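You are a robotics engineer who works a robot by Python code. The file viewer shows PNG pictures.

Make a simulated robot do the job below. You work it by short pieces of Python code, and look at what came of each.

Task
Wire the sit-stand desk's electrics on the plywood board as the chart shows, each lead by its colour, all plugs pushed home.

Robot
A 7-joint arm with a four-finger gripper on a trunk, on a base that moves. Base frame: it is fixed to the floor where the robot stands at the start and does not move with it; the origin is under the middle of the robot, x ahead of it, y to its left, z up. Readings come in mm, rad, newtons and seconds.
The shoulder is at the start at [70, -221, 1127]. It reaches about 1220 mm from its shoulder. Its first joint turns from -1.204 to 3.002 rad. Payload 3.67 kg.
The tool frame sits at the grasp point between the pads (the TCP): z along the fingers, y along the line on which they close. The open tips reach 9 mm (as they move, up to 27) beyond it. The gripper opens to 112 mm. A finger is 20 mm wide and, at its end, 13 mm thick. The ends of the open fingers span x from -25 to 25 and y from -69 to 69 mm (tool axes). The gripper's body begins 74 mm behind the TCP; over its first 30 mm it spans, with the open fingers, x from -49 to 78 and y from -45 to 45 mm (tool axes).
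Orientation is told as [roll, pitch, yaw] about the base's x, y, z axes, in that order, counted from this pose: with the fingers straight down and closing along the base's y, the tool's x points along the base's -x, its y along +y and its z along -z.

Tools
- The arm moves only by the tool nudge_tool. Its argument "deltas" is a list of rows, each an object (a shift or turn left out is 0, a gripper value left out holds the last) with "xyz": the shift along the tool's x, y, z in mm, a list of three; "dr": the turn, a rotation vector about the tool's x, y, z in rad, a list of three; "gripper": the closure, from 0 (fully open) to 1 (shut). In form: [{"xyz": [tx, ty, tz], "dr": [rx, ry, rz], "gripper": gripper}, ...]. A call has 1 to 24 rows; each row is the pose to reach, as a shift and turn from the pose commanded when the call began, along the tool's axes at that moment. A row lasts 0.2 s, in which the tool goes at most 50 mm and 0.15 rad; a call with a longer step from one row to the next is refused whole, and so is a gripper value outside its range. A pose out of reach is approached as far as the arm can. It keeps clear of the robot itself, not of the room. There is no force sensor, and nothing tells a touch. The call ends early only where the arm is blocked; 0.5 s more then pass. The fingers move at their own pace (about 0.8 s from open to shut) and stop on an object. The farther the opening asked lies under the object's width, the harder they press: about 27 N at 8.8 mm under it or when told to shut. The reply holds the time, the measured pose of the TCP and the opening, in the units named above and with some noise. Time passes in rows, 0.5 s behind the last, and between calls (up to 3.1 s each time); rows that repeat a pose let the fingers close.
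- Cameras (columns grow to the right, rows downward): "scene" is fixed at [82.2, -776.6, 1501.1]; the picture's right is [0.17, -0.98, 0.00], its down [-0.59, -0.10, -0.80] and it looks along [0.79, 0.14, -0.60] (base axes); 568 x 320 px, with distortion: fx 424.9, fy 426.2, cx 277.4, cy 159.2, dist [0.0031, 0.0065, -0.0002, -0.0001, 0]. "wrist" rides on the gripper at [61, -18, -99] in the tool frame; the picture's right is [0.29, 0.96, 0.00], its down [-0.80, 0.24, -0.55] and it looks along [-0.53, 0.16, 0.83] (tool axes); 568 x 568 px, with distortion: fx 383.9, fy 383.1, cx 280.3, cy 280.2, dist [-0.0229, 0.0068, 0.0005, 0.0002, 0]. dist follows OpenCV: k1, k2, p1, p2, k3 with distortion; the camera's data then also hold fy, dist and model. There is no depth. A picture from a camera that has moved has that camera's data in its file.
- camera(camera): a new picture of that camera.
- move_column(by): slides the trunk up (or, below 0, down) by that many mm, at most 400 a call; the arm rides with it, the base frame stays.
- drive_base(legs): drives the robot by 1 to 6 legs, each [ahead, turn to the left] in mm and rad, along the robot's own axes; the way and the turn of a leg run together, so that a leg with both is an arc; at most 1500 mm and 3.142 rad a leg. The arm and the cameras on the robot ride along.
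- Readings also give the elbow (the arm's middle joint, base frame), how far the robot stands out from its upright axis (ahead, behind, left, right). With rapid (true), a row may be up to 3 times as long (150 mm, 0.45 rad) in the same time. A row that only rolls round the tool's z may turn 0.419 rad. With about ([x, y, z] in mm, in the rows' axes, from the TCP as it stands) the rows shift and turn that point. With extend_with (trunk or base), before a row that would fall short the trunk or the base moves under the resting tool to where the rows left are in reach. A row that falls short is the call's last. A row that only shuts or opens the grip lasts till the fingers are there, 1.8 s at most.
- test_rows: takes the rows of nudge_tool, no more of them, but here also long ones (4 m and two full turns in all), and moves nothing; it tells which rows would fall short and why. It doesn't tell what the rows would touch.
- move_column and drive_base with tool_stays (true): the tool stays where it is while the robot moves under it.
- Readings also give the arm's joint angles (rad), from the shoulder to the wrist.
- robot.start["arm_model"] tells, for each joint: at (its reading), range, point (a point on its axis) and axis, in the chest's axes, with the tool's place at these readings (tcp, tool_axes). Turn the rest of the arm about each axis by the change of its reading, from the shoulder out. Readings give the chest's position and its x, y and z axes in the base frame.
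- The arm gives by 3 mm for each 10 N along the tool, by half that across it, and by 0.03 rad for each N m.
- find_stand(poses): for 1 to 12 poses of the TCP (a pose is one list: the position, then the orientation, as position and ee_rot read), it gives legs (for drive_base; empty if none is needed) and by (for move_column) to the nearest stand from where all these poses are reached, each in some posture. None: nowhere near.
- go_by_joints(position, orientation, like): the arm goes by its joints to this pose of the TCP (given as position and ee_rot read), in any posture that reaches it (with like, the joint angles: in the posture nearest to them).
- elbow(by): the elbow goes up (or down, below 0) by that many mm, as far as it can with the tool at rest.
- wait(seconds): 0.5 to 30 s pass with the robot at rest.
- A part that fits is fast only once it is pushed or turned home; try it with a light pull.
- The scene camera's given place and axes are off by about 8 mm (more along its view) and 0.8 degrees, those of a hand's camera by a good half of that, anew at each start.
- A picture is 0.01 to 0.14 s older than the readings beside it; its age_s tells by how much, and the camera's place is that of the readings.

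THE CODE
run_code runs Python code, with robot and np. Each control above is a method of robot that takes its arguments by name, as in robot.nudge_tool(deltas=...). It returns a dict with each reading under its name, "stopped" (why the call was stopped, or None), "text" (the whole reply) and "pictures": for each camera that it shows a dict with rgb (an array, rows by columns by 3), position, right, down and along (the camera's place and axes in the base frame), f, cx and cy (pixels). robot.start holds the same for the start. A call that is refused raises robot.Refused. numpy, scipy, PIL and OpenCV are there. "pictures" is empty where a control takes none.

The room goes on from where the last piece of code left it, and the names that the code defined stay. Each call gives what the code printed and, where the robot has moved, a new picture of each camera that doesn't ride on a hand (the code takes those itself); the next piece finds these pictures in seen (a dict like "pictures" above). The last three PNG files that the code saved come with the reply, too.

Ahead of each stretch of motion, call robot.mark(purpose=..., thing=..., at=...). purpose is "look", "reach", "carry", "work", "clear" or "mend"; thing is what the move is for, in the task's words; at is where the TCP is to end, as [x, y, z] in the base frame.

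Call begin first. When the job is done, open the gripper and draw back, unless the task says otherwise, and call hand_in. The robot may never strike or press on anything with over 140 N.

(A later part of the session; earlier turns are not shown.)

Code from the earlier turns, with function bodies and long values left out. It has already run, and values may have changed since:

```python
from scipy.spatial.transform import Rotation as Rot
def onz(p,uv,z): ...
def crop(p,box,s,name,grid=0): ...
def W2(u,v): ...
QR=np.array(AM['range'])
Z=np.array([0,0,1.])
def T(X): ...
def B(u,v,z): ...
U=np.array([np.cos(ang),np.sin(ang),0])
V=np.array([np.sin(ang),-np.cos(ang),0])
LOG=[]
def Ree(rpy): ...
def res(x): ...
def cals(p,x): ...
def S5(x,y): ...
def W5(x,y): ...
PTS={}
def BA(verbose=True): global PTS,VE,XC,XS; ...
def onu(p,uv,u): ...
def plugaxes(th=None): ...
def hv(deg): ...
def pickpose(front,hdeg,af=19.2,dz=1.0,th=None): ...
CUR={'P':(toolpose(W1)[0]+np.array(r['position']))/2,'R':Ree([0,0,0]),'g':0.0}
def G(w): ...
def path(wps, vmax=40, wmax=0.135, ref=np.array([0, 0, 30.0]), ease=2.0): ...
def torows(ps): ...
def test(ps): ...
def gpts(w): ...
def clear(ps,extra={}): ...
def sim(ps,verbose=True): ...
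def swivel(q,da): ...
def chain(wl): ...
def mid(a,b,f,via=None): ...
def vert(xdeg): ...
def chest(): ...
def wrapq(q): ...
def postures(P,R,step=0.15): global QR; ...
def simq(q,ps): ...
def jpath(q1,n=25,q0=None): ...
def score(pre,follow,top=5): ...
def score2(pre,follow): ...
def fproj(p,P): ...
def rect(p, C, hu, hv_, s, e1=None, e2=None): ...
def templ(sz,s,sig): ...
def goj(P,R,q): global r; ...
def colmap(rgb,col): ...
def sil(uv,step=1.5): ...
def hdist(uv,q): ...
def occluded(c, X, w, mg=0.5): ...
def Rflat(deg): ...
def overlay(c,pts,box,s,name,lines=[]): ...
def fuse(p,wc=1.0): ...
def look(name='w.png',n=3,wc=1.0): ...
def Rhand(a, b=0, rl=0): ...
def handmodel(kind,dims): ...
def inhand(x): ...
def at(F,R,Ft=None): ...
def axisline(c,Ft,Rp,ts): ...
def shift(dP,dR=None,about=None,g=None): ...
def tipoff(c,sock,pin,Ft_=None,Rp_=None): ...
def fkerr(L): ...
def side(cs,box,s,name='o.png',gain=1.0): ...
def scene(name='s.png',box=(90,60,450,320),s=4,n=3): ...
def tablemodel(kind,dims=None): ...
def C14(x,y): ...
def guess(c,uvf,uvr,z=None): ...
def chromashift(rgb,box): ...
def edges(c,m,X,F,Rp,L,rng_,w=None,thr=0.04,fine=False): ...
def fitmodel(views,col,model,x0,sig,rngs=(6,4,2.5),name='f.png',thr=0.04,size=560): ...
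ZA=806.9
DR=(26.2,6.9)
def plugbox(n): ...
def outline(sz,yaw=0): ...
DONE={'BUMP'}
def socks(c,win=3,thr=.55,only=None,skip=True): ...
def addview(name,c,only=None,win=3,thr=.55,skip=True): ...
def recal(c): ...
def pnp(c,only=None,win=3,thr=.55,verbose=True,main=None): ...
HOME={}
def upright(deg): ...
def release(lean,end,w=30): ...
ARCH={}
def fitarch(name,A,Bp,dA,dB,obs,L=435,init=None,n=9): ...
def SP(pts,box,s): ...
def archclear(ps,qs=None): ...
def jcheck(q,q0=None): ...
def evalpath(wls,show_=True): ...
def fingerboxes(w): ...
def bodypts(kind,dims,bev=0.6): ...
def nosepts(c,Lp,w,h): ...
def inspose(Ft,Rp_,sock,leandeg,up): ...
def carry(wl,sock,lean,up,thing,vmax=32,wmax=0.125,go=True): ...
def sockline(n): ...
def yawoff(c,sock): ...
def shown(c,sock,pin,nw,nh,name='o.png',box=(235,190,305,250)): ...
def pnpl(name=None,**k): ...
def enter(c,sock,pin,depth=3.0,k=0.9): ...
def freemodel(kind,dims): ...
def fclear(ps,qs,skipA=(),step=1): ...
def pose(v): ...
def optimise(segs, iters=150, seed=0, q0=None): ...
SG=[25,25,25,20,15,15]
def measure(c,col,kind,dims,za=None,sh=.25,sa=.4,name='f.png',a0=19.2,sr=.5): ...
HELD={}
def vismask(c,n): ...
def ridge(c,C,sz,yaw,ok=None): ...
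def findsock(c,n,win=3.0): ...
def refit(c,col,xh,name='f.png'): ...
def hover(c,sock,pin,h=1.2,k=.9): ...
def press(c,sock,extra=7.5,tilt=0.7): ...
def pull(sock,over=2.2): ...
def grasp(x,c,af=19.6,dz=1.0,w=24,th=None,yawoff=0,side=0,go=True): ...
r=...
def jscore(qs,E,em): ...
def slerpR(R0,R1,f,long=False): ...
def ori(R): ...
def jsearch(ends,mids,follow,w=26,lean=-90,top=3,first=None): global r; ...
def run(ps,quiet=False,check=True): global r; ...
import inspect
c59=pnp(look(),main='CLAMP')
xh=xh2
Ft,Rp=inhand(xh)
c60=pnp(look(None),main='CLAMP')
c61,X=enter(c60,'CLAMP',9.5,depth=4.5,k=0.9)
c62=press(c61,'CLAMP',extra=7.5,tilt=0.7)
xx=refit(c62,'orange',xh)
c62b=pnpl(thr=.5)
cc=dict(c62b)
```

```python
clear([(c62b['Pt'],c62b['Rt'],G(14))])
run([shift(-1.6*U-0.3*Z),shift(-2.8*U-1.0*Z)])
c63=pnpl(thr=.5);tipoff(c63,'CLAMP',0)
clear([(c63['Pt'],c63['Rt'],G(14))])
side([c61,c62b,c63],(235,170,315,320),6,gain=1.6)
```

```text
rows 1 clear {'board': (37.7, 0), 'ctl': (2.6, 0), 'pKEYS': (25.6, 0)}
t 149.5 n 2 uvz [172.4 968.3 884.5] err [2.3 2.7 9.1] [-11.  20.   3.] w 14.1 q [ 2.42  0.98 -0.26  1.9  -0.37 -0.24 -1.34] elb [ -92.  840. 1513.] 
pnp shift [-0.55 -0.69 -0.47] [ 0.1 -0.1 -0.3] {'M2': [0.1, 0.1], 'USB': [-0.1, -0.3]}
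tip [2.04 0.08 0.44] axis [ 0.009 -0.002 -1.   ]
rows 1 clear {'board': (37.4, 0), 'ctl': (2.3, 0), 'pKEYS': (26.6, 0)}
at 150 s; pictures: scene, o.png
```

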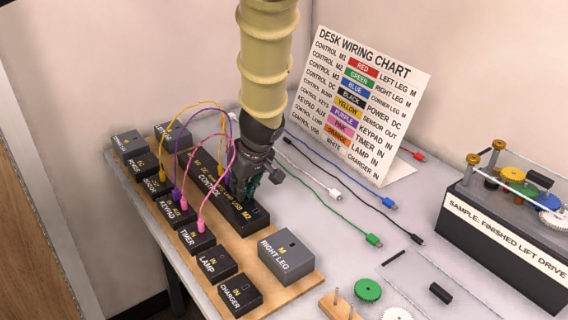

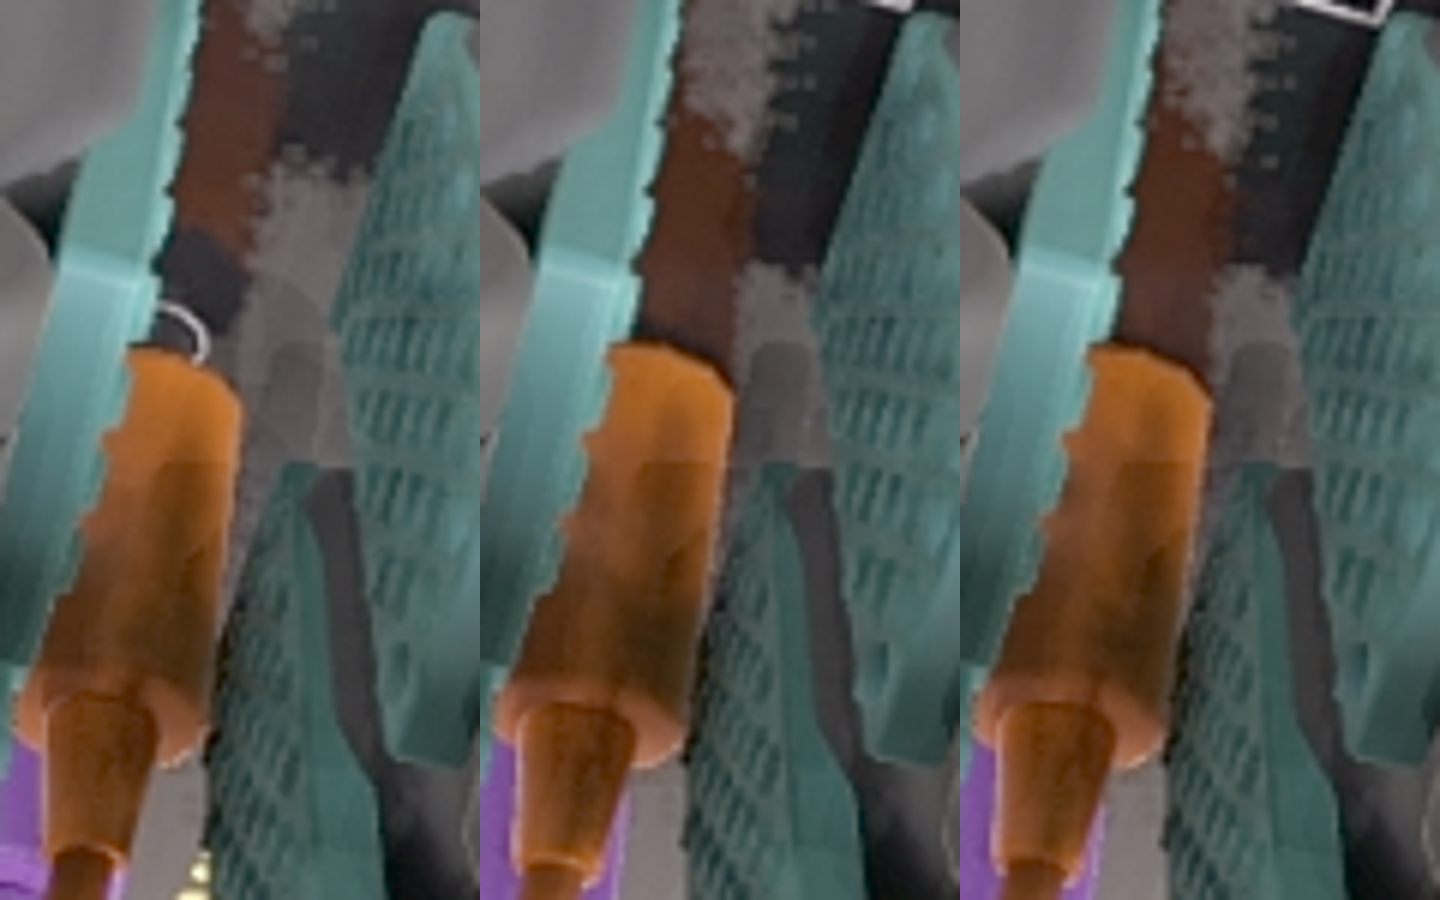

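```python
for i,l in enumerate(LOG):
    ep=T(np.array(l[3]['position'])-l[0]);er=T(Rot.from_matrix(Ree(l[3]['ee_rot'])@l[1].T).as_rotvec())*1000
    if ep[2]>4.0 or i>len(LOG)-6: print(i,T(l[0]).round(0),'lean',T(l[1][:,0]).round(1),'ep',ep.round(1),'er',er.round(0))
for c in (c61,c62b,c63):
    xx=fitmodel([(c,c['w'])],'orange',handmodel('r',DR),[19.7,5.3,-.7,18,-.3,0],[1,1.5,.8,3,2,.5],rngs=(4,2.5),name='f.png',thr=.02);tipoff(c,'CLAMP',0,*inhand(xx))
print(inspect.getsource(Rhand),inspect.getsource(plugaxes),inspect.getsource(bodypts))
```

```text
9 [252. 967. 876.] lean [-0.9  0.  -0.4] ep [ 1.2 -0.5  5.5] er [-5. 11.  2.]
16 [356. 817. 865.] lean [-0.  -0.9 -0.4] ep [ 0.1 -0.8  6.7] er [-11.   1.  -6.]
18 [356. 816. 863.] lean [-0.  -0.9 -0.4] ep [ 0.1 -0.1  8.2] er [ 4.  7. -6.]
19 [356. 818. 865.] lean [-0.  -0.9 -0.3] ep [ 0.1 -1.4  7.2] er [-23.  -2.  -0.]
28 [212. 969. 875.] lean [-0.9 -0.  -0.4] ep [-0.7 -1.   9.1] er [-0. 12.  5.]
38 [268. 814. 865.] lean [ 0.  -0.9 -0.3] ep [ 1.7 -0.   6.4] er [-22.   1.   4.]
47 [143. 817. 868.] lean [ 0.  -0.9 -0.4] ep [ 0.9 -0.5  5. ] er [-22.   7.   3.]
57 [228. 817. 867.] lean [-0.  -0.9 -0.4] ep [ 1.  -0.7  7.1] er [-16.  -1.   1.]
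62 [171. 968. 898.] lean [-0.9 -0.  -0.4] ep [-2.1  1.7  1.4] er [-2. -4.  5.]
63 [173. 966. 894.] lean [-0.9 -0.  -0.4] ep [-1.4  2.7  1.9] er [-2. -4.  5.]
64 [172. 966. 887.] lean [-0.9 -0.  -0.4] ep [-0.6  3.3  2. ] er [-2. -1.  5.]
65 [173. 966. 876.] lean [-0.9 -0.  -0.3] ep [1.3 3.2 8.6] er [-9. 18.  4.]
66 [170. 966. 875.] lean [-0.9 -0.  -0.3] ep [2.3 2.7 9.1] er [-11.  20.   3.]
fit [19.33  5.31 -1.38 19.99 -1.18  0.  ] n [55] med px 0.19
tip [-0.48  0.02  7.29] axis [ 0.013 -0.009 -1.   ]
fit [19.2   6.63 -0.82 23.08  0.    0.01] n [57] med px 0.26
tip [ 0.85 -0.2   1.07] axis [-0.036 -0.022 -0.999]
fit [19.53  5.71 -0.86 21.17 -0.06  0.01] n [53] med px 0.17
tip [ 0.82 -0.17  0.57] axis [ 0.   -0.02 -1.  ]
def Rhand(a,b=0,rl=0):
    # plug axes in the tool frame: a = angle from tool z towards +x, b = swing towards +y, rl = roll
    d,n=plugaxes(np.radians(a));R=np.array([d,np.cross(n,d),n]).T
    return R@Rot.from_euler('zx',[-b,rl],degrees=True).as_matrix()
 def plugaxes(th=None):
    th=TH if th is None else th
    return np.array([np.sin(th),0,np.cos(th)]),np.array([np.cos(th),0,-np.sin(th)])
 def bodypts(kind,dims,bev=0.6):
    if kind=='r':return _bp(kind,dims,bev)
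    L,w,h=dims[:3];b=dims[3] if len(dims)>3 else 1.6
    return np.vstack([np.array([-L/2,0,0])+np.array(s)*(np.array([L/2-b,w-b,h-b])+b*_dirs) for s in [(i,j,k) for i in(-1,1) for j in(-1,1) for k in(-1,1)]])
at 150 s; pictures: f.png
```

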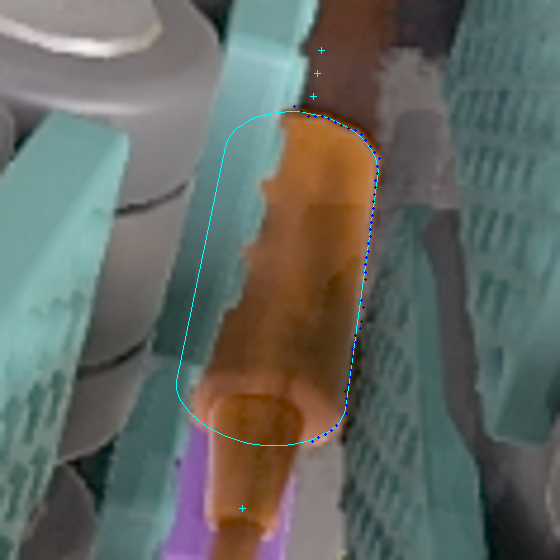

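```python
for i,l in enumerate(LOG):
    if i<36: continue
    ep=T(np.array(l[3]['position'])-l[0]);er=T(Rot.from_matrix(Ree(l[3]['ee_rot'])@l[1].T).as_rotvec())*1000
    print(i,l[3]['time_s'],T(l[0]).round(0),'ep',ep.round(1),'er',er.round(0),l[3]['chest position'],np.round(l[3]['chest axes'][0],3),l[3]['stopped'])
print(r['text'])
```

```text
36 83.8 [268. 813. 881.] ep [1.  1.6 0.8] er [1. 1. 2.] [243.4, 0.2, 1326.2] [ 1.    -0.002 -0.   ] None
37 84.7 [268. 813. 875.] ep [1.4 1.3 3. ] er [-7.  2.  4.] [243.1, 0.3, 1326.3] [ 1.    -0.002  0.   ] None
38 85.5 [268. 814. 865.] ep [ 1.7 -0.   6.4] er [-22.   1.   4.] [244.2, 0.3, 1325.8] [ 1.    -0.002  0.001] None
39 86.2 [268. 813. 874.] ep [ 1.3  1.5 -0.7] er [7. 4. 7.] [244.3, -1.0, 1324.2] [ 1.    -0.002 -0.001] None
40 88.6 [240. 763. 976.] ep [0.2 1.1 0.7] er [ 3. -1. -1.] [244.0, -0.7, 1324.3] [ 1.    -0.002 -0.   ] None
41 94.0 [ -26. 1207.  889.] ep [-0.6  2.2  0.7] er [ 2. -1. -1.] [244.4, -1.5, 1325.6] [ 1.    -0.002 -0.   ] None
42 95.9 [ -25. 1208.  834.] ep [0.4 0.9 0.5] er [ 3.  0. -2.] [244.4, -1.3, 1325.6] [ 1.    -0.002 -0.   ] None
43 99.3 [-151. 1165. 1059.] ep [-0.6 -1.5  1.4] er [ 3. -1.  2.] [244.3, -1.3, 1325.9] [ 1.    -0.002 -0.   ] None
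44 104.5 [144. 817. 895.] ep [-1.1  0.3  1.4] er [ 3.  3. -1.] [244.4, -1.1, 1325.9] [ 1.    -0.002 -0.   ] None
45 105.6 [144. 817. 884.] ep [0.7 0.4 2.6] er [-7.  2. -1.] [243.5, -0.5, 1326.9] [ 1.    -0.002  0.   ] None
46 106.3 [143. 817. 881.] ep [0.8 1.2 1. ] er [-2.  3. -1.] [244.0, -0.7, 1326.7] [ 1.    -0.002 -0.   ] None
47 107.4 [143. 817. 868.] ep [ 0.9 -0.5  5. ] er [-22.   7.   3.] [243.0, -0.1, 1327.0] [ 1.    -0.002  0.   ] None
48 108.0 [143. 817. 875.] ep [ 1.   0.2 -2.2] er [1. 1. 1.] [244.3, -1.0, 1326.4] [ 1.    -0.002 -0.001] None
49 111.1 [  20.  844. 1072.] ep [-1.2  1.3 -0.8] er [0. 4. 2.] [243.1, -2.0, 1326.9] [ 1.    -0.002  0.   ] None
50 115.9 [  78. 1105. 1020.] ep [ 0.4  0.8 -1.9] er [-1. -0. -2.] [244.2, -2.4, 1325.6] [ 1.    -0.002 -0.   ] None
51 118.0 [ 212. 1194.  889.] ep [-0.9  0.4  1.3] er [ 2. -4. -0.] [245.0, -1.7, 1326.0] [ 1.    -0.002 -0.   ] None
52 119.8 [ 212. 1194.  834.] ep [-0.5 -0.6  0.3] er [1. 2. 3.] [245.1, -1.7, 1326.0] [ 1.    -0.002 -0.   ] None
53 124.2 [ 147. 1017. 1066.] ep [2.1 1.1 0.9] er [ 1.  2. -5.] [245.3, -1.9, 1325.5] [ 1.    -0.002 -0.   ] None
54 128.0 [229. 818. 895.] ep [1.4 0.3 0.3] er [-4. -1. -3.] [245.0, -0.8, 1326.6] [ 1.    -0.002 -0.   ] None
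55 128.9 [227. 817. 889.] ep [0.2 0.2 0.8] er [-4. -1. -3.] [245.0, -0.9, 1326.7] [ 1.    -0.002 -0.   ] None
56 129.6 [228. 817. 883.] ep [0.9 0.2 0.9] er [-10.  -3.  -2.] [245.1, -1.1, 1326.7] [ 1.    -0.002 -0.   ] None
57 131.7 [228. 817. 867.] ep [ 1.  -0.7  7.1] er [-16.  -1.   1.] [243.6, 0.6, 1327.9] [ 1.    -0.002  0.001] None
58 132.4 [228. 817. 876.] ep [-0.4 -0.  -1.2] er [ 2. -1.  2.] [243.6, -1.4, 1327.4] [ 1.    -0.002 -0.   ] None
59 134.7 [169. 769. 981.] ep [ 23.7   6.6 -26.5] er [-5.  0. -3.] [244.0, -0.4, 1325.7] [ 1.    -0.002 -0.   ] None
60 139.2 [  56. 1123.  889.] ep [1.7 1.5 1.4] er [-1. -5. -3.] [243.8, -0.5, 1326.0] [ 1.    -0.002 -0.   ] None
61 141.0 [  58. 1124.  834.] ep [1.1 5.2 2.1] er [-4. -5.  1.] [243.7, -0.4, 1326.0] [ 1.    -0.002 -0.   ] None
62 145.6 [171. 968. 898.] ep [-2.1  1.7  1.4] er [-2. -4.  5.] [244.2, -3.2, 1326.1] [ 1.    -0.002 -0.   ] None
63 146.8 [173. 966. 894.] ep [-1.4  2.7  1.9] er [-2. -4.  5.] [245.2, -2.5, 1326.4] [ 1.    -0.002 -0.   ] None
64 147.7 [172. 966. 887.] ep [-0.6  3.3  2. ] er [-2. -1.  5.] [245.0, -2.2, 1326.5] [ 1.    -0.002 -0.   ] None
65 148.7 [173. 966. 876.] ep [1.3 3.2 8.6] er [-9. 18.  4.] [243.7, -1.3, 1326.1] [ 1.    -0.002  0.   ] None
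66 149.5 [170. 966. 875.] ep [2.3 2.7 9.1] er [-11.  20.   3.] [243.7, -0.8, 1326.1] [ 1.    -0.002  0.   ] None
time_s: 149.5
position: [803.7, -567.0, 884.5]
ee_rot: [0.023, -0.369, 0.776]
gripper_width: 14.1
joint angles: [2.421, 0.984, -0.262, 1.904, -0.37, -0.236, -1.337]
elbow: [525.1, -661.5, 1512.9]
joints allow a turn about the tool's z of: [5.76, -2.443]
trunk travel left (down, up): [-774.0, 66.0]
robot x, y, heading: [247.9, 4.8, -0.002]
stands out: [598.0, 280.0, 300.0, 746.0]
chest position: [243.7, -0.8, 1326.1]
chest axes: [[1.0, -0.0021, 0.0004], [0.0021, 1.0, 0.0], [-0.0004, 0.0, 1.0]]
at 150 s; pictures: none, as the robot has not moved
```

```python
import re
L=[]
for k,v in list(globals().items()):
    if re.fullmatch(r'c\d+\w*',k) and isinstance(v,dict) and 'cmd' in v:
        dz=v['Pt'][2]-v['cmd'][0][2]
        if dz>3.5: L.append(k);print(k,T(v['Pt']).round(1),round(dz,1))
side([globals()[k] for k in L[-6:]],(250,205,290,255),6,gain=1.7)
```

```text
c11 [252.9 967.4 883.9] 4.0
c12 [253.7 967.2 879.9] 3.9
c19 [356.1 816.  872.3] 7.4
c21 [355.9 816.2 868.8] 5.5
c22 [356.2 816.4 872.6] 7.9
c30 [211.7 968.4 887.8] 4.6
c31 [211.6 968.4 883.4] 8.5
c39 [269.7 813.5 872.1] 7.0
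c47 [144.3 816.2 873.6] 6.1
c54 [228.1 816.8 874.1] 7.2
c62 [173.4 968.1 884. ] 7.6
c62b [173.4 968.1 884. ] 7.6
c63 [172.4 968.  883.7] 8.4
at 150 s; pictures: o.png
```

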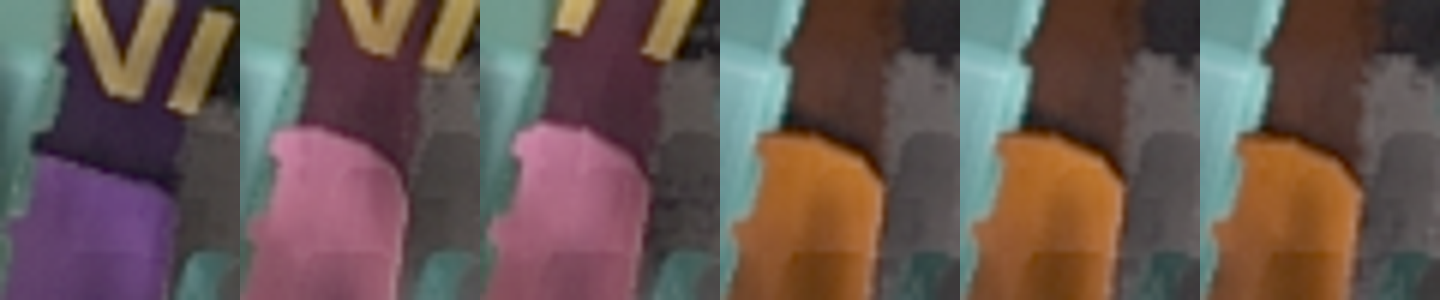

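```python
run([shift(-1.3*U-0.5*V-0.3*Z,upright(0.2),Ft),shift(-2.4*U-1.0*V-0.8*Z,upright(0.3),Ft)]);HOME['tilt']+=0.3
c64=pnpl(thr=.5);tipoff(c64,'CLAMP',0)
clear([(c64['Pt'],c64['Rt'],G(14))])
side([c62b,c63,c64],(235,170,315,320),6,gain=1.6)
```

```text
t 150.4 n 2 uvz [169.9 968.6 884. ] err [2.  4.  9.3] [-12.  21.   1.] w 14.1 q [ 2.42  0.98 -0.27  1.9  -0.37 -0.23 -1.34] elb [ -93.  839. 1516.] 
pnp shift [-0.76 -0.18 -0.41] [ 0.  -0.1 -0.3] {'M2': [0.2, 0.0], 'USB': [-0.2, -0.2]}
tip [-1.28 -0.07  0.12] axis [ 0.004 -0.001 -1.   ]
rows 1 clear {'board': (37.3, 0), 'ctl': (2.2, 0), 'pKEYS': (29.9, 0)}
at 151 s; pictures: scene, o.png
```

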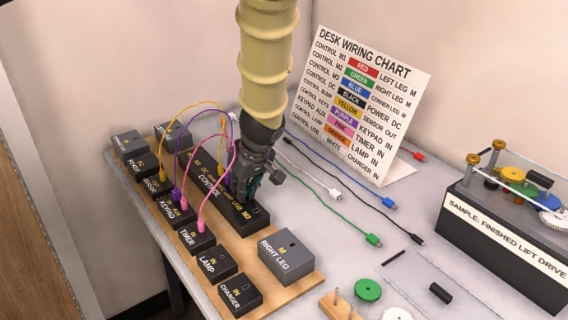

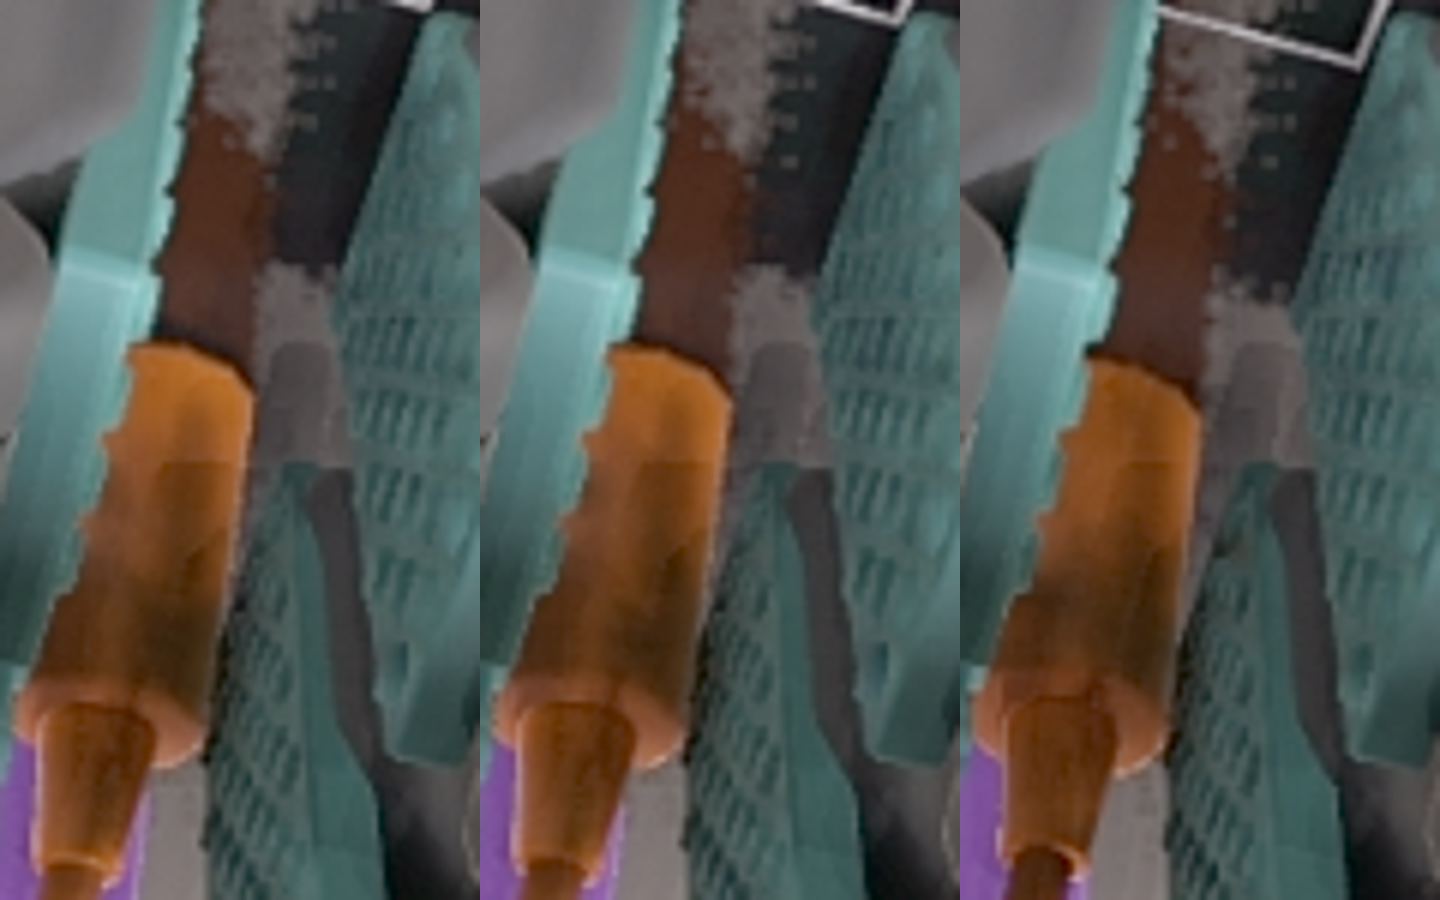

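```python
HOME['act']=c64['Pt'][2]
dz=HOME['act']+0.8-CUR['P'][2];t=HOME['tilt'];print(dz)
run([shift(dz*.55*Z+2.2*U+.3*V,upright(-t*.6),Ft),shift(dz*Z+4.0*U+.7*V,upright(-t),Ft)])
c65=pnpl(thr=.5);tipoff(c65,'CLAMP',0)
side([c63,c64,c65],(235,170,315,320),6,gain=1.6)
```

```text
9.644840787550947
t 151.2 n 2 uvz [169.9 968.9 884.2] err [-1.4  3.6  0.3] [-2. -2. -6.] w 14.1 q [ 2.42  0.97 -0.27  1.91 -0.37 -0.24 -1.33] elb [ -89.  836. 1516.] 
pnp shift [-1.16 -0.5  -0.49] [ 0.  -0.1 -0.1] {'M2': [0.1, -0.0], 'USB': [-0.1, -0.1]}
tip [-1.52  0.11  0.12] axis [-0.001 -0.012 -1.   ]
at 151 s; pictures: scene, o.png
```

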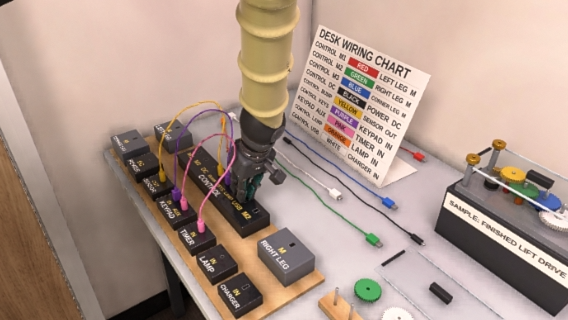

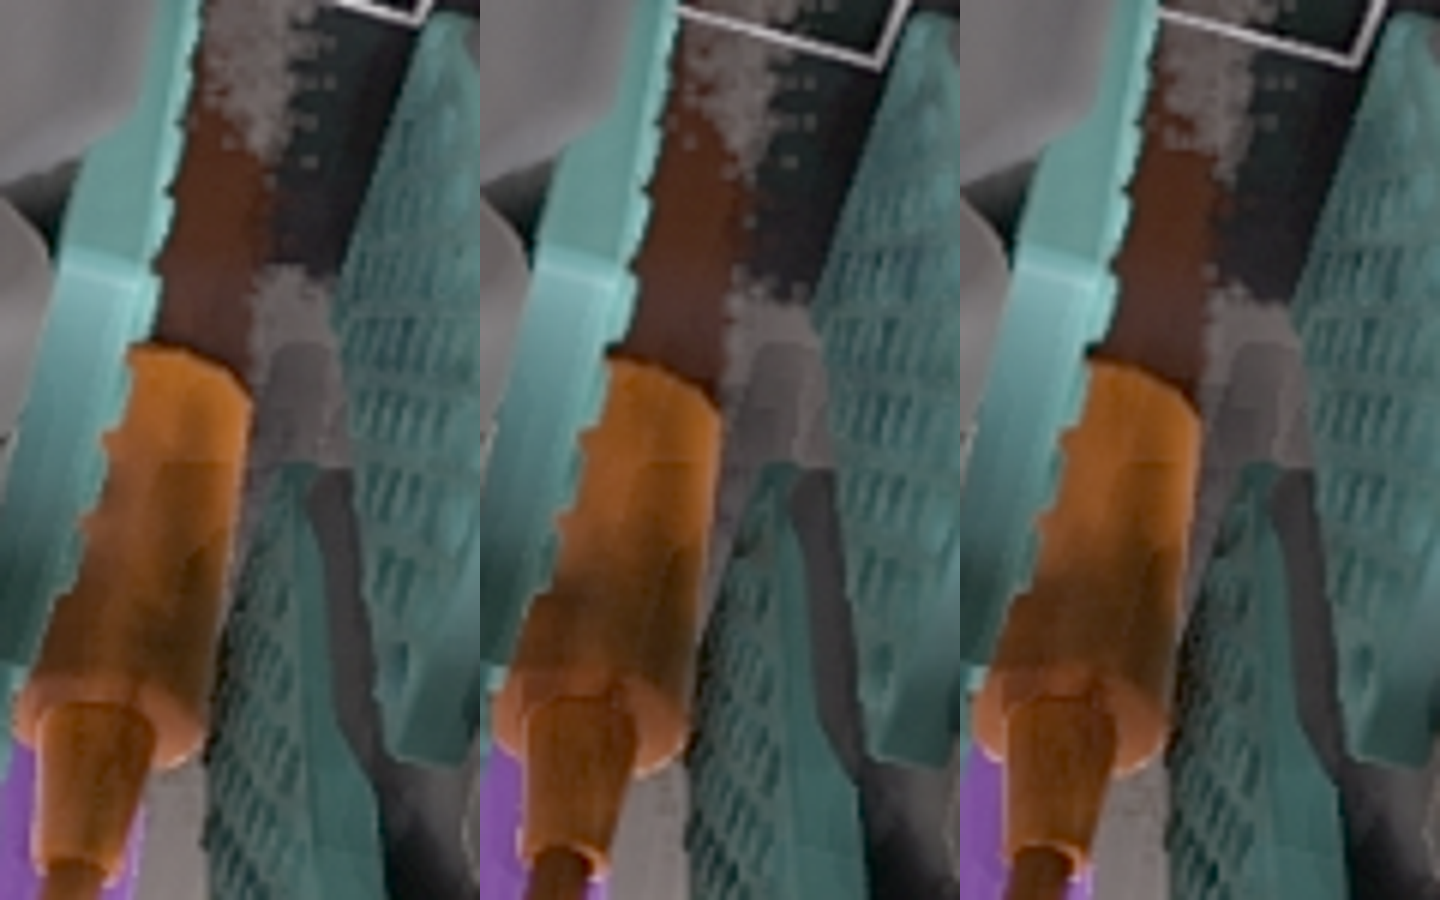

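```python
run([shift(1.7*Z+0.9*U)])
c66=pnpl(thr=.5);tipoff(c66,'CLAMP',0)
side([c64,c65,c66],(235,170,315,320),6,gain=1.6)
```

```text
t 151.7 n 1 uvz [170.6 969.1 884.6] err [-1.6  3.7 -1. ] [ -1. -15.   3.] w 14.1 q [ 2.42  0.95 -0.27  1.91 -0.36 -0.24 -1.32] elb [ -81.  839. 1527.] 
pnp shift [-1.23 -0.65 -0.33] [ 0.  -0.1 -0.4] {'M2': [0.2, 0.0], 'USB': [-0.2, -0.1]}
tip [-1.29  0.02  0.31] axis [-0.013 -0.012 -1.   ]
at 152 s; pictures: scene, o.png
```

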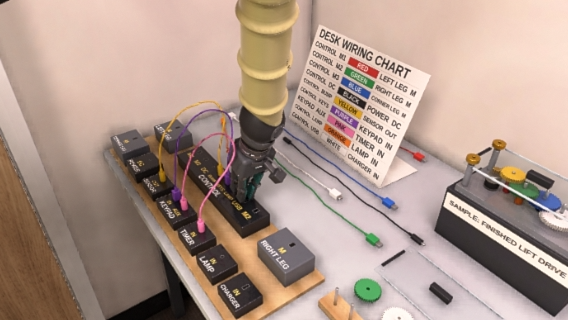

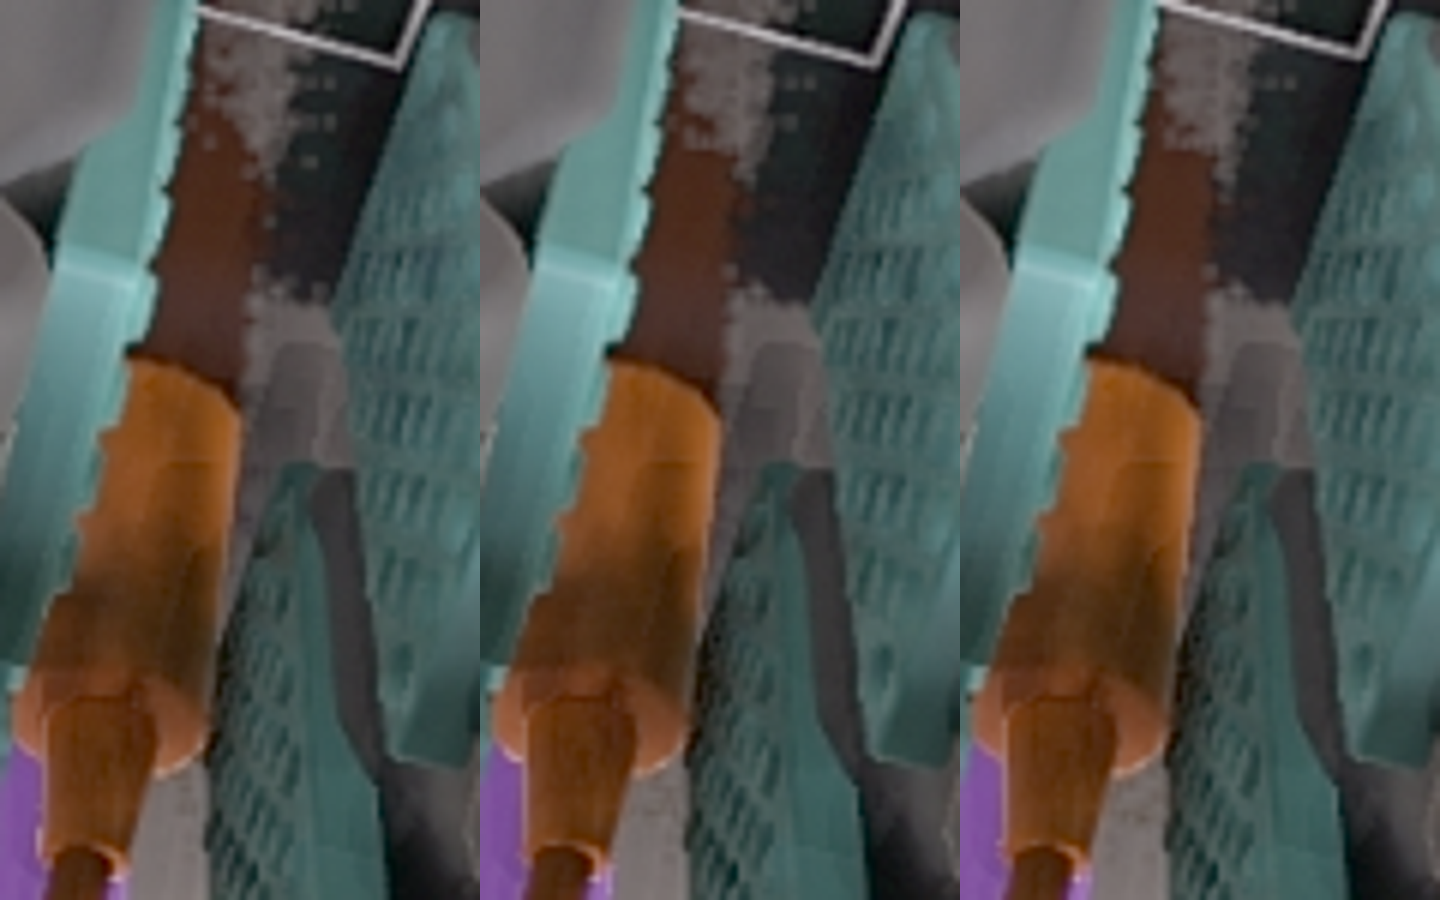

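```python
DONE.add('CLAMP');plugbox('CLAMP');HELD.clear()
p=scene('s.png',(190,90,290,170),12,n=6)
print(QR.round(2))
```

```text
[[-1.15  2.97]
 [-0.4   2.57]
 [-2.57  2.57]
 [ 0.03  2.51]
 [-2.86  2.86]
 [-2.01  2.01]
 [-3.    3.  ]]
at 152 s; pictures: s.png
```

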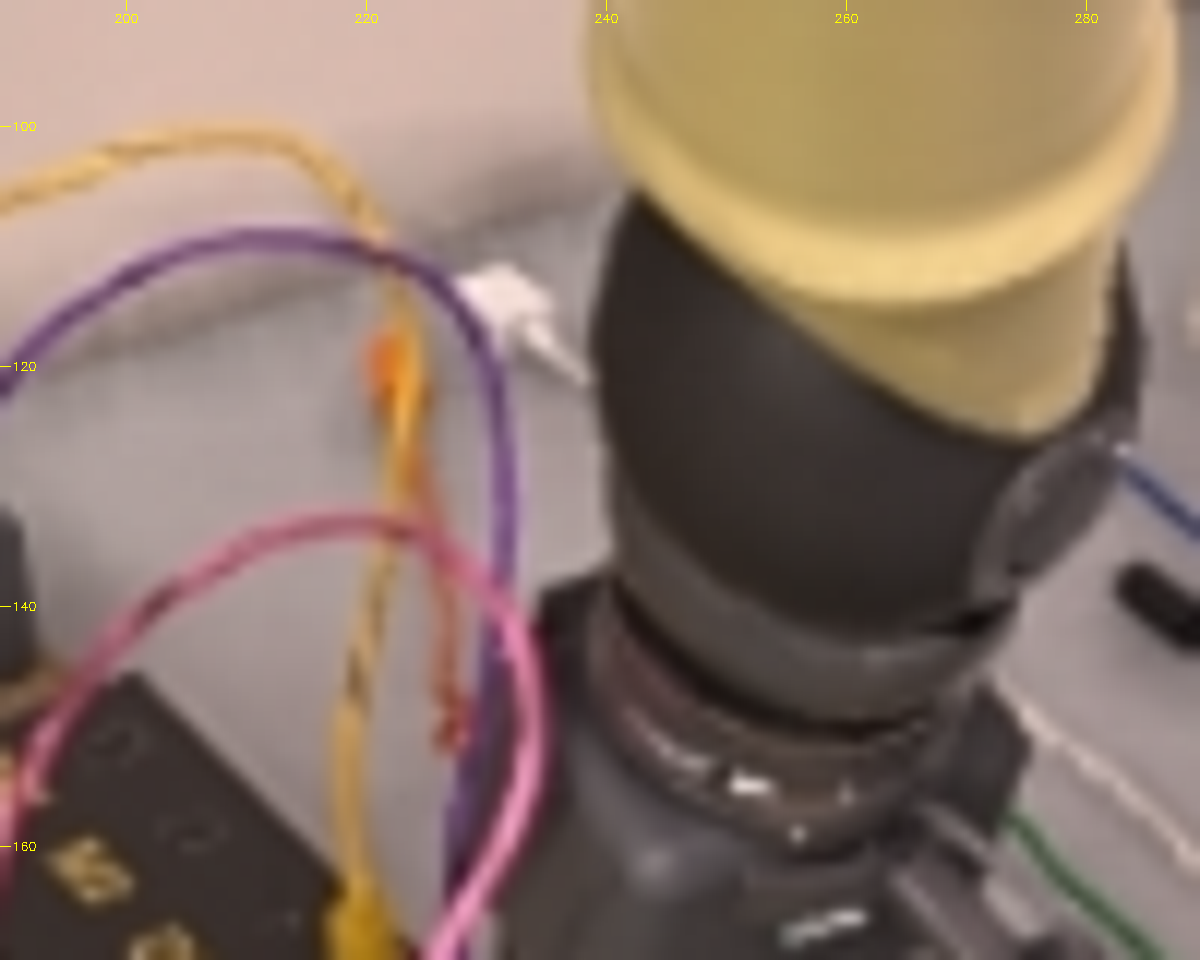

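```python
for uv in [(221.5,117),(222.5,120.5),(224,127),(226.5,138),(231,115),(238,121)]: print(uv,T(onz(p,uv,807)).round())
for k in ARCH: print(k,T(ARCH[k][::8]).round().tolist())
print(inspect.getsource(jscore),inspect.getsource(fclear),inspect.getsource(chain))
print(T(CUR['P']),r['joint angles'])
```

```text
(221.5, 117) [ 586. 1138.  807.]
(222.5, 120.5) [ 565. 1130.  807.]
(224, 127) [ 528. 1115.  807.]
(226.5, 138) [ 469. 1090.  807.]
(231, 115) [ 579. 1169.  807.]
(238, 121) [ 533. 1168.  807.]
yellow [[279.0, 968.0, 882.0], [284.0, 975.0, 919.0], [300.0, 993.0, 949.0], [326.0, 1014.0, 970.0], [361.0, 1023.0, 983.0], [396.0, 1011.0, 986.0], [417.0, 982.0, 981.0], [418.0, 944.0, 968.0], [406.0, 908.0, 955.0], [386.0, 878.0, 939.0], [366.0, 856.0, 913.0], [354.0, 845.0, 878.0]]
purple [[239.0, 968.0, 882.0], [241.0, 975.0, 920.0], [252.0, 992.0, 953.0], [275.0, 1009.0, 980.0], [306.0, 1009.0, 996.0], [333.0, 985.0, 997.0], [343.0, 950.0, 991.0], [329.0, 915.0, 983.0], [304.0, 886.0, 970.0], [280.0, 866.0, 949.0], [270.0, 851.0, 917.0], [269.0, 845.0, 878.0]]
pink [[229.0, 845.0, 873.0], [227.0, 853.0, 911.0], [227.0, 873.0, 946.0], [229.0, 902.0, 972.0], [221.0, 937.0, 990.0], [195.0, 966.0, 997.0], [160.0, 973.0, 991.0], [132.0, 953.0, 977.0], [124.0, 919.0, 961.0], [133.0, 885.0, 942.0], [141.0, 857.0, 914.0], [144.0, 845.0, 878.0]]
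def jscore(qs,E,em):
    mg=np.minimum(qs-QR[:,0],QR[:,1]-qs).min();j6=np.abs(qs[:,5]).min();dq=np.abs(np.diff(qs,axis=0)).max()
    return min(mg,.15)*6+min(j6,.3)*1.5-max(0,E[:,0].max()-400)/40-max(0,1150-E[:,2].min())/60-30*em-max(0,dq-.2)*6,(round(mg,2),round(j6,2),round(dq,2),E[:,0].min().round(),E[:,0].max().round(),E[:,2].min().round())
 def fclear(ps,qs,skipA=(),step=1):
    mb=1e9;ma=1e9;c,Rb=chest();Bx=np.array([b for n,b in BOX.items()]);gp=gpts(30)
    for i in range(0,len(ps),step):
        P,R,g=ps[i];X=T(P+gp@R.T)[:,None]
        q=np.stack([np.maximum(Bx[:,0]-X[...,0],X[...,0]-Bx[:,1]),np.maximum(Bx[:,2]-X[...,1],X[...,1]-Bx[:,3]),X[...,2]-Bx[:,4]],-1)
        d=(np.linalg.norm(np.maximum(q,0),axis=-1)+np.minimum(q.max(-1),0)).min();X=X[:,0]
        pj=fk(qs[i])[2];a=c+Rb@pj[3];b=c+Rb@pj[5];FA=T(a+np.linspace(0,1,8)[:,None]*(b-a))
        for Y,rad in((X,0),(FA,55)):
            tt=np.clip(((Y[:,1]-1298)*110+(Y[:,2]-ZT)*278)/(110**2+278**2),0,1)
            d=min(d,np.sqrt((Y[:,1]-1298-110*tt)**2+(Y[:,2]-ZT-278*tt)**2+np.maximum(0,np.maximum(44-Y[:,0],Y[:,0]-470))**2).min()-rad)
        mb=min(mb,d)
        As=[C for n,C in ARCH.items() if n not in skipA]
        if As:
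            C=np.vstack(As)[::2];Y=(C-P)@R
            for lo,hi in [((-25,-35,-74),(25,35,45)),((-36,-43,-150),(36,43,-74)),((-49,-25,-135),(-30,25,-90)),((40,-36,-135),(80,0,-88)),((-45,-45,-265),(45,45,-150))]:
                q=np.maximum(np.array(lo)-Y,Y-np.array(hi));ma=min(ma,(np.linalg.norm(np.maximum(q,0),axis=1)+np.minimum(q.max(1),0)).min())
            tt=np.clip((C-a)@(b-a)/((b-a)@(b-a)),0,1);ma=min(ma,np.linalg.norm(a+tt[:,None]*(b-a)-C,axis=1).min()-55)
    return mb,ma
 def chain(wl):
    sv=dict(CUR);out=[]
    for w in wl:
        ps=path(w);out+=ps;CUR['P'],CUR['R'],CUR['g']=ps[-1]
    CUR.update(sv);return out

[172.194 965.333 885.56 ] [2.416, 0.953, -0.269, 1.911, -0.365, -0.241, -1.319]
at 152 s; pictures: none, as the robot has not moved
```

```python
ARCH['orange']=np.array([B(*q) for q in np.array([np.interp(np.linspace(0,6,60),range(7),a) for a in np.array([[199,968,885],[205,972,930],[245,1000,955],[320,1035,920],[390,1062,850],[460,1088,806],[550,1124,806]]).T]).T])
P0,R0=CUR['P'].copy()-1.5*Z,CUR['R'].copy()
hd=12
Pg,Rg=pickpose(B(582,1136,0),hd,af=19.3,dz=.8)
archclear([(Pg,Rg,G(24)),(Pg+55*Z,Rg,G(24))])
F0,Rp0=inhand([19.5,4.5,-.8,20.7,0,0])
import time;t0=time.time()
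res=[]
for lean in (180,215,250):
    Pi,Ri=inspose(F0,Rp0,PTS['LAMP'],lean,15)
    segs=[dict(start=[(P0+28*Z+18*hv(180),R0,G(24))],via=[([170,1050,960,200,0,0],SG),([330,1150,1010,290,20,0],SG),([500,1150,940,355,55,0],SG)],end=[(Pg+55*Z,Rg)],skip=('pink',),trim=(3,3)),
          dict(via=[],end=[(Pg,Rg)],trim=(9,9)),
          dict(start=[(Pg+45*Z,Rg)],via=[([500,1130,960,360,40,0],SG),([330,1010,1090,320,-10,0],SG),([140,900,1070,(lean+270)/2,-20,0],SG)],end=[(Pi+40*Z,Ri),(Pi,Ri)],skip=('orange',),trim=(3,3))]
    res.append(optimise(segs,iters=120));print(lean,time.time()-t0)
```

```text
arches {'yellow': (18, 1, 'wrist'), 'purple': (28, 1, 'wrist'), 'orange': (-9, 0, 'wrist')}
score -1.91 [[143.0, 1045.0, 973.0, 216.0, -17.0, -12.0], [376.0, 1180.0, 955.0, 310.0, 8.0, -9.0], [458.0, 1157.0, 927.0, 341.0, 56.0, -20.0], [530.0, 1176.0, 988.0, 356.0, 32.0, -24.0], [328.0, 1000.0, 1087.0, 316.0, -15.0, -15.0], [111.0, 901.0, 1096.0, 226.0, -8.0, 5.0]]
   rows,mg,j6,dq,elbow u,u,z,(box,arch) [32.0, 0.26, 0.24, 0.15, -118.0, 281.0, 1348.0, (75, 32)]
   rows,mg,j6,dq,elbow u,u,z,(box,arch) [4.0, 1.08, 0.65, 0.04, 119.0, 136.0, 1303.0, None]
   rows,mg,j6,dq,elbow u,u,z,(box,arch) [37.0, 0.0, 0.09, 0.2, -207.0, 335.0, 1311.0, (42, 26)]
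180 41.752896308898926
score -0.31 [[170.0, 1026.0, 950.0, 166.0, -1.0, -4.0], [336.0, 1155.0, 976.0, 305.0, 22.0, 0.0], [467.0, 1163.0, 940.0, 341.0, 48.0, 0.0], [500.0, 1139.0, 965.0, 351.0, 46.0, 3.0], [319.0, 1018.0, 1095.0, 302.0, 3.0, 1.0], [143.0, 903.0, 1064.0, 217.0, -6.0, 2.0]]
   rows,mg,j6,dq,elbow u,u,z,(box,arch) [35.0, 0.43, 0.24, 0.16, -103.0, 237.0, 1360.0, (63, 24)]
   rows,mg,j6,dq,elbow u,u,z,(box,arch) [4.0, 1.03, 0.71, 0.04, 141.0, 157.0, 1312.0, None]
   rows,mg,j6,dq,elbow u,u,z,(box,arch) [34.0, 0.13, 0.03, 0.19, -136.0, 279.0, 1320.0, (60, 60)]
215 80.5878415107727
score -0.32 [[157.0, 1037.0, 968.0, 200.0, -5.0, 0.0], [338.0, 1150.0, 997.0, 295.0, 22.0, -1.0], [527.0, 1137.0, 940.0, 361.0, 47.0, -9.0], [519.0, 1143.0, 935.0, 358.0, 42.0, -4.0], [339.0, 992.0, 1088.0, 310.0, -10.0, -3.0], [93.0, 915.0, 1074.0, 259.0, -17.0, -1.0]]
   rows,mg,j6,dq,elbow u,u,z,(box,arch) [32.0, 0.41, 0.24, 0.15, -103.0, 250.0, 1362.0, (72, 25)]
   rows,mg,j6,dq,elbow u,u,z,(box,arch) [4.0, 1.02, 0.73, 0.04, 147.0, 162.0, 1315.0, None]
   rows,mg,j6,dq,elbow u,u,z,(box,arch) [31.0, 0.04, 0.02, 0.17, -47.0, 370.0, 1323.0, (56, 44)]
250 118.918865442276
at 152 s; pictures: none, as the robot has not moved
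```

```python
vs=[[165,1032,958,195,-1,-2],[336,1155,985,300,22,0],[475,1160,940,345,50,0]]
ps=release(180,[pose(v) for v in vs]+[(Pg+55*Z,Rg)],w=24)
qs,E,em=simq(np.array(r['joint angles']),ps);clear(ps[4:]);archclear(ps[4:],qs[4:]);print(jscore(qs,E,em))
if jscore(qs,E,em)[1][0]>.15 and jscore(qs,E,em)[1][2]<.22:
    robot.mark(purpose='clear',thing='orange plug in CONTROL LAMP',at=[float(a) for a in ps[6][0].round()])
    run(ps[:2]+ps[2:8]) if False else None
    robot.mark(purpose='reach',thing='orange lead, second plug',at=[float(a) for a in Pg.round()])
    run(ps+[ps[-1]])
    c67=look()
```

```text
rows 30 clear {'pCLAMP': (38.2, 0)}
arches {'yellow': (0, 29, 'forearm'), 'purple': (4, 29, 'forearm'), 'pink': (-20, 0, 'fingers'), 'orange': (12, 29, 'wrist')}
(np.float64(1.2522573638893901), (np.float64(0.43), np.float64(0.24), np.float64(0.16), np.float64(-107.0), np.float64(243.0), np.float64(1364.0)))
t 156.1 n 18 uvz [ 274.3 1143.6 1031.8] err [0.3 1.6 3.3] [-1. -5.  3.] w 24.0 q [ 2.1   0.39 -0.44  1.25  0.38 -1.13  0.04] elb [ 223.  831. 1540.] 
t 159.9 n 17 uvz [ 547.9 1130.5  891. ] err [0.6 1.9 2.2] [ 2. -3.  3.] w 24.0 q [ 1.75  0.63  0.25  1.3   1.68 -0.75  0.38] elb [ 157.  891. 1371.]
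at 160 s; pictures: scene, w.png
```

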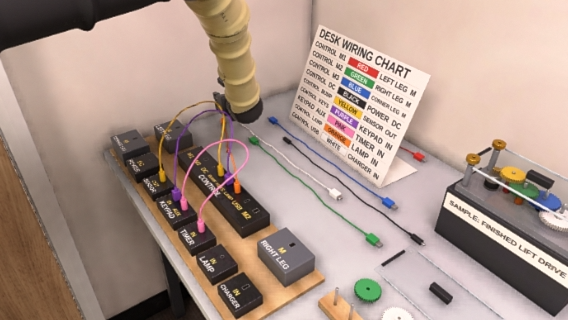

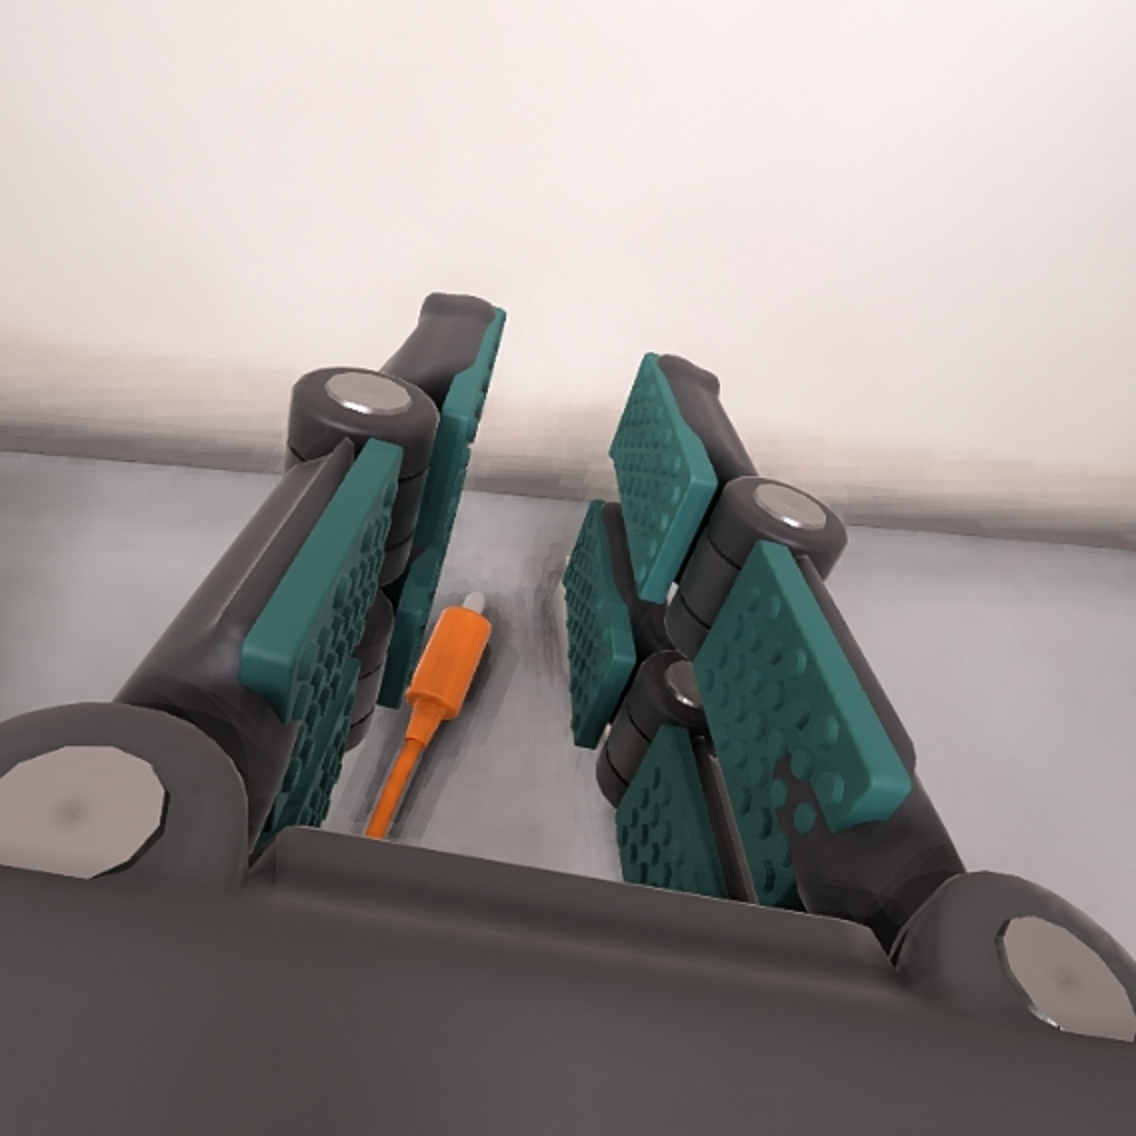

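```python
c67=look(None)
g=guess(c67,(468,618),(432,704));print(np.round(g,1))
x=fitmodel([(c67,None)],'orange',tablemodel('r',DR),[g[0],g[1],ZA,g[3]],[6,6,.05,8],rngs=(10,7,4,2.5))
print('white edge',T(onz(c67,W2(556,590),806)).round(1),T(onz(c67,W2(568,680),806)).round(1))
p=scene('s.png',(110,60,330,240),6)
for yo in (0,-5,-8):
    Pg,Rg=grasp(x,c67,w=22,af=19.3,dz=.8,yawoff=yo,go=False);archclear([(Pg,Rg,G(22))])
```

```text
[ 579.3 1134.1  806.5   21.8]
fit [ 578.27 1133.59  806.9    22.05] n [91] med px 0.2
white edge [ 589.8 1159.7  806. ] [ 562.1 1160.1  806. ]
rows 5 clear {'table': (0.8, 4), 'board': (35.6, 4), 'ctl': (38.0, 3)}
arches {'yellow': (4, 0, 'wrist'), 'purple': (30, 0, 'wrist'), 'orange': (-30, 0, 'wrist')}
rows 5 clear {'table': (0.8, 4)}
arches {'yellow': (3, 0, 'wrist'), 'purple': (33, 0, 'wrist'), 'orange': (-28, 0, 'wrist')}
rows 5 clear {'table': (0.8, 4)}
arches {'yellow': (8, 0, 'wrist'), 'purple': (37, 0, 'wrist'), 'orange': (-18, 0, 'wrist')}
at 160 s; pictures: f.png, s.png
```

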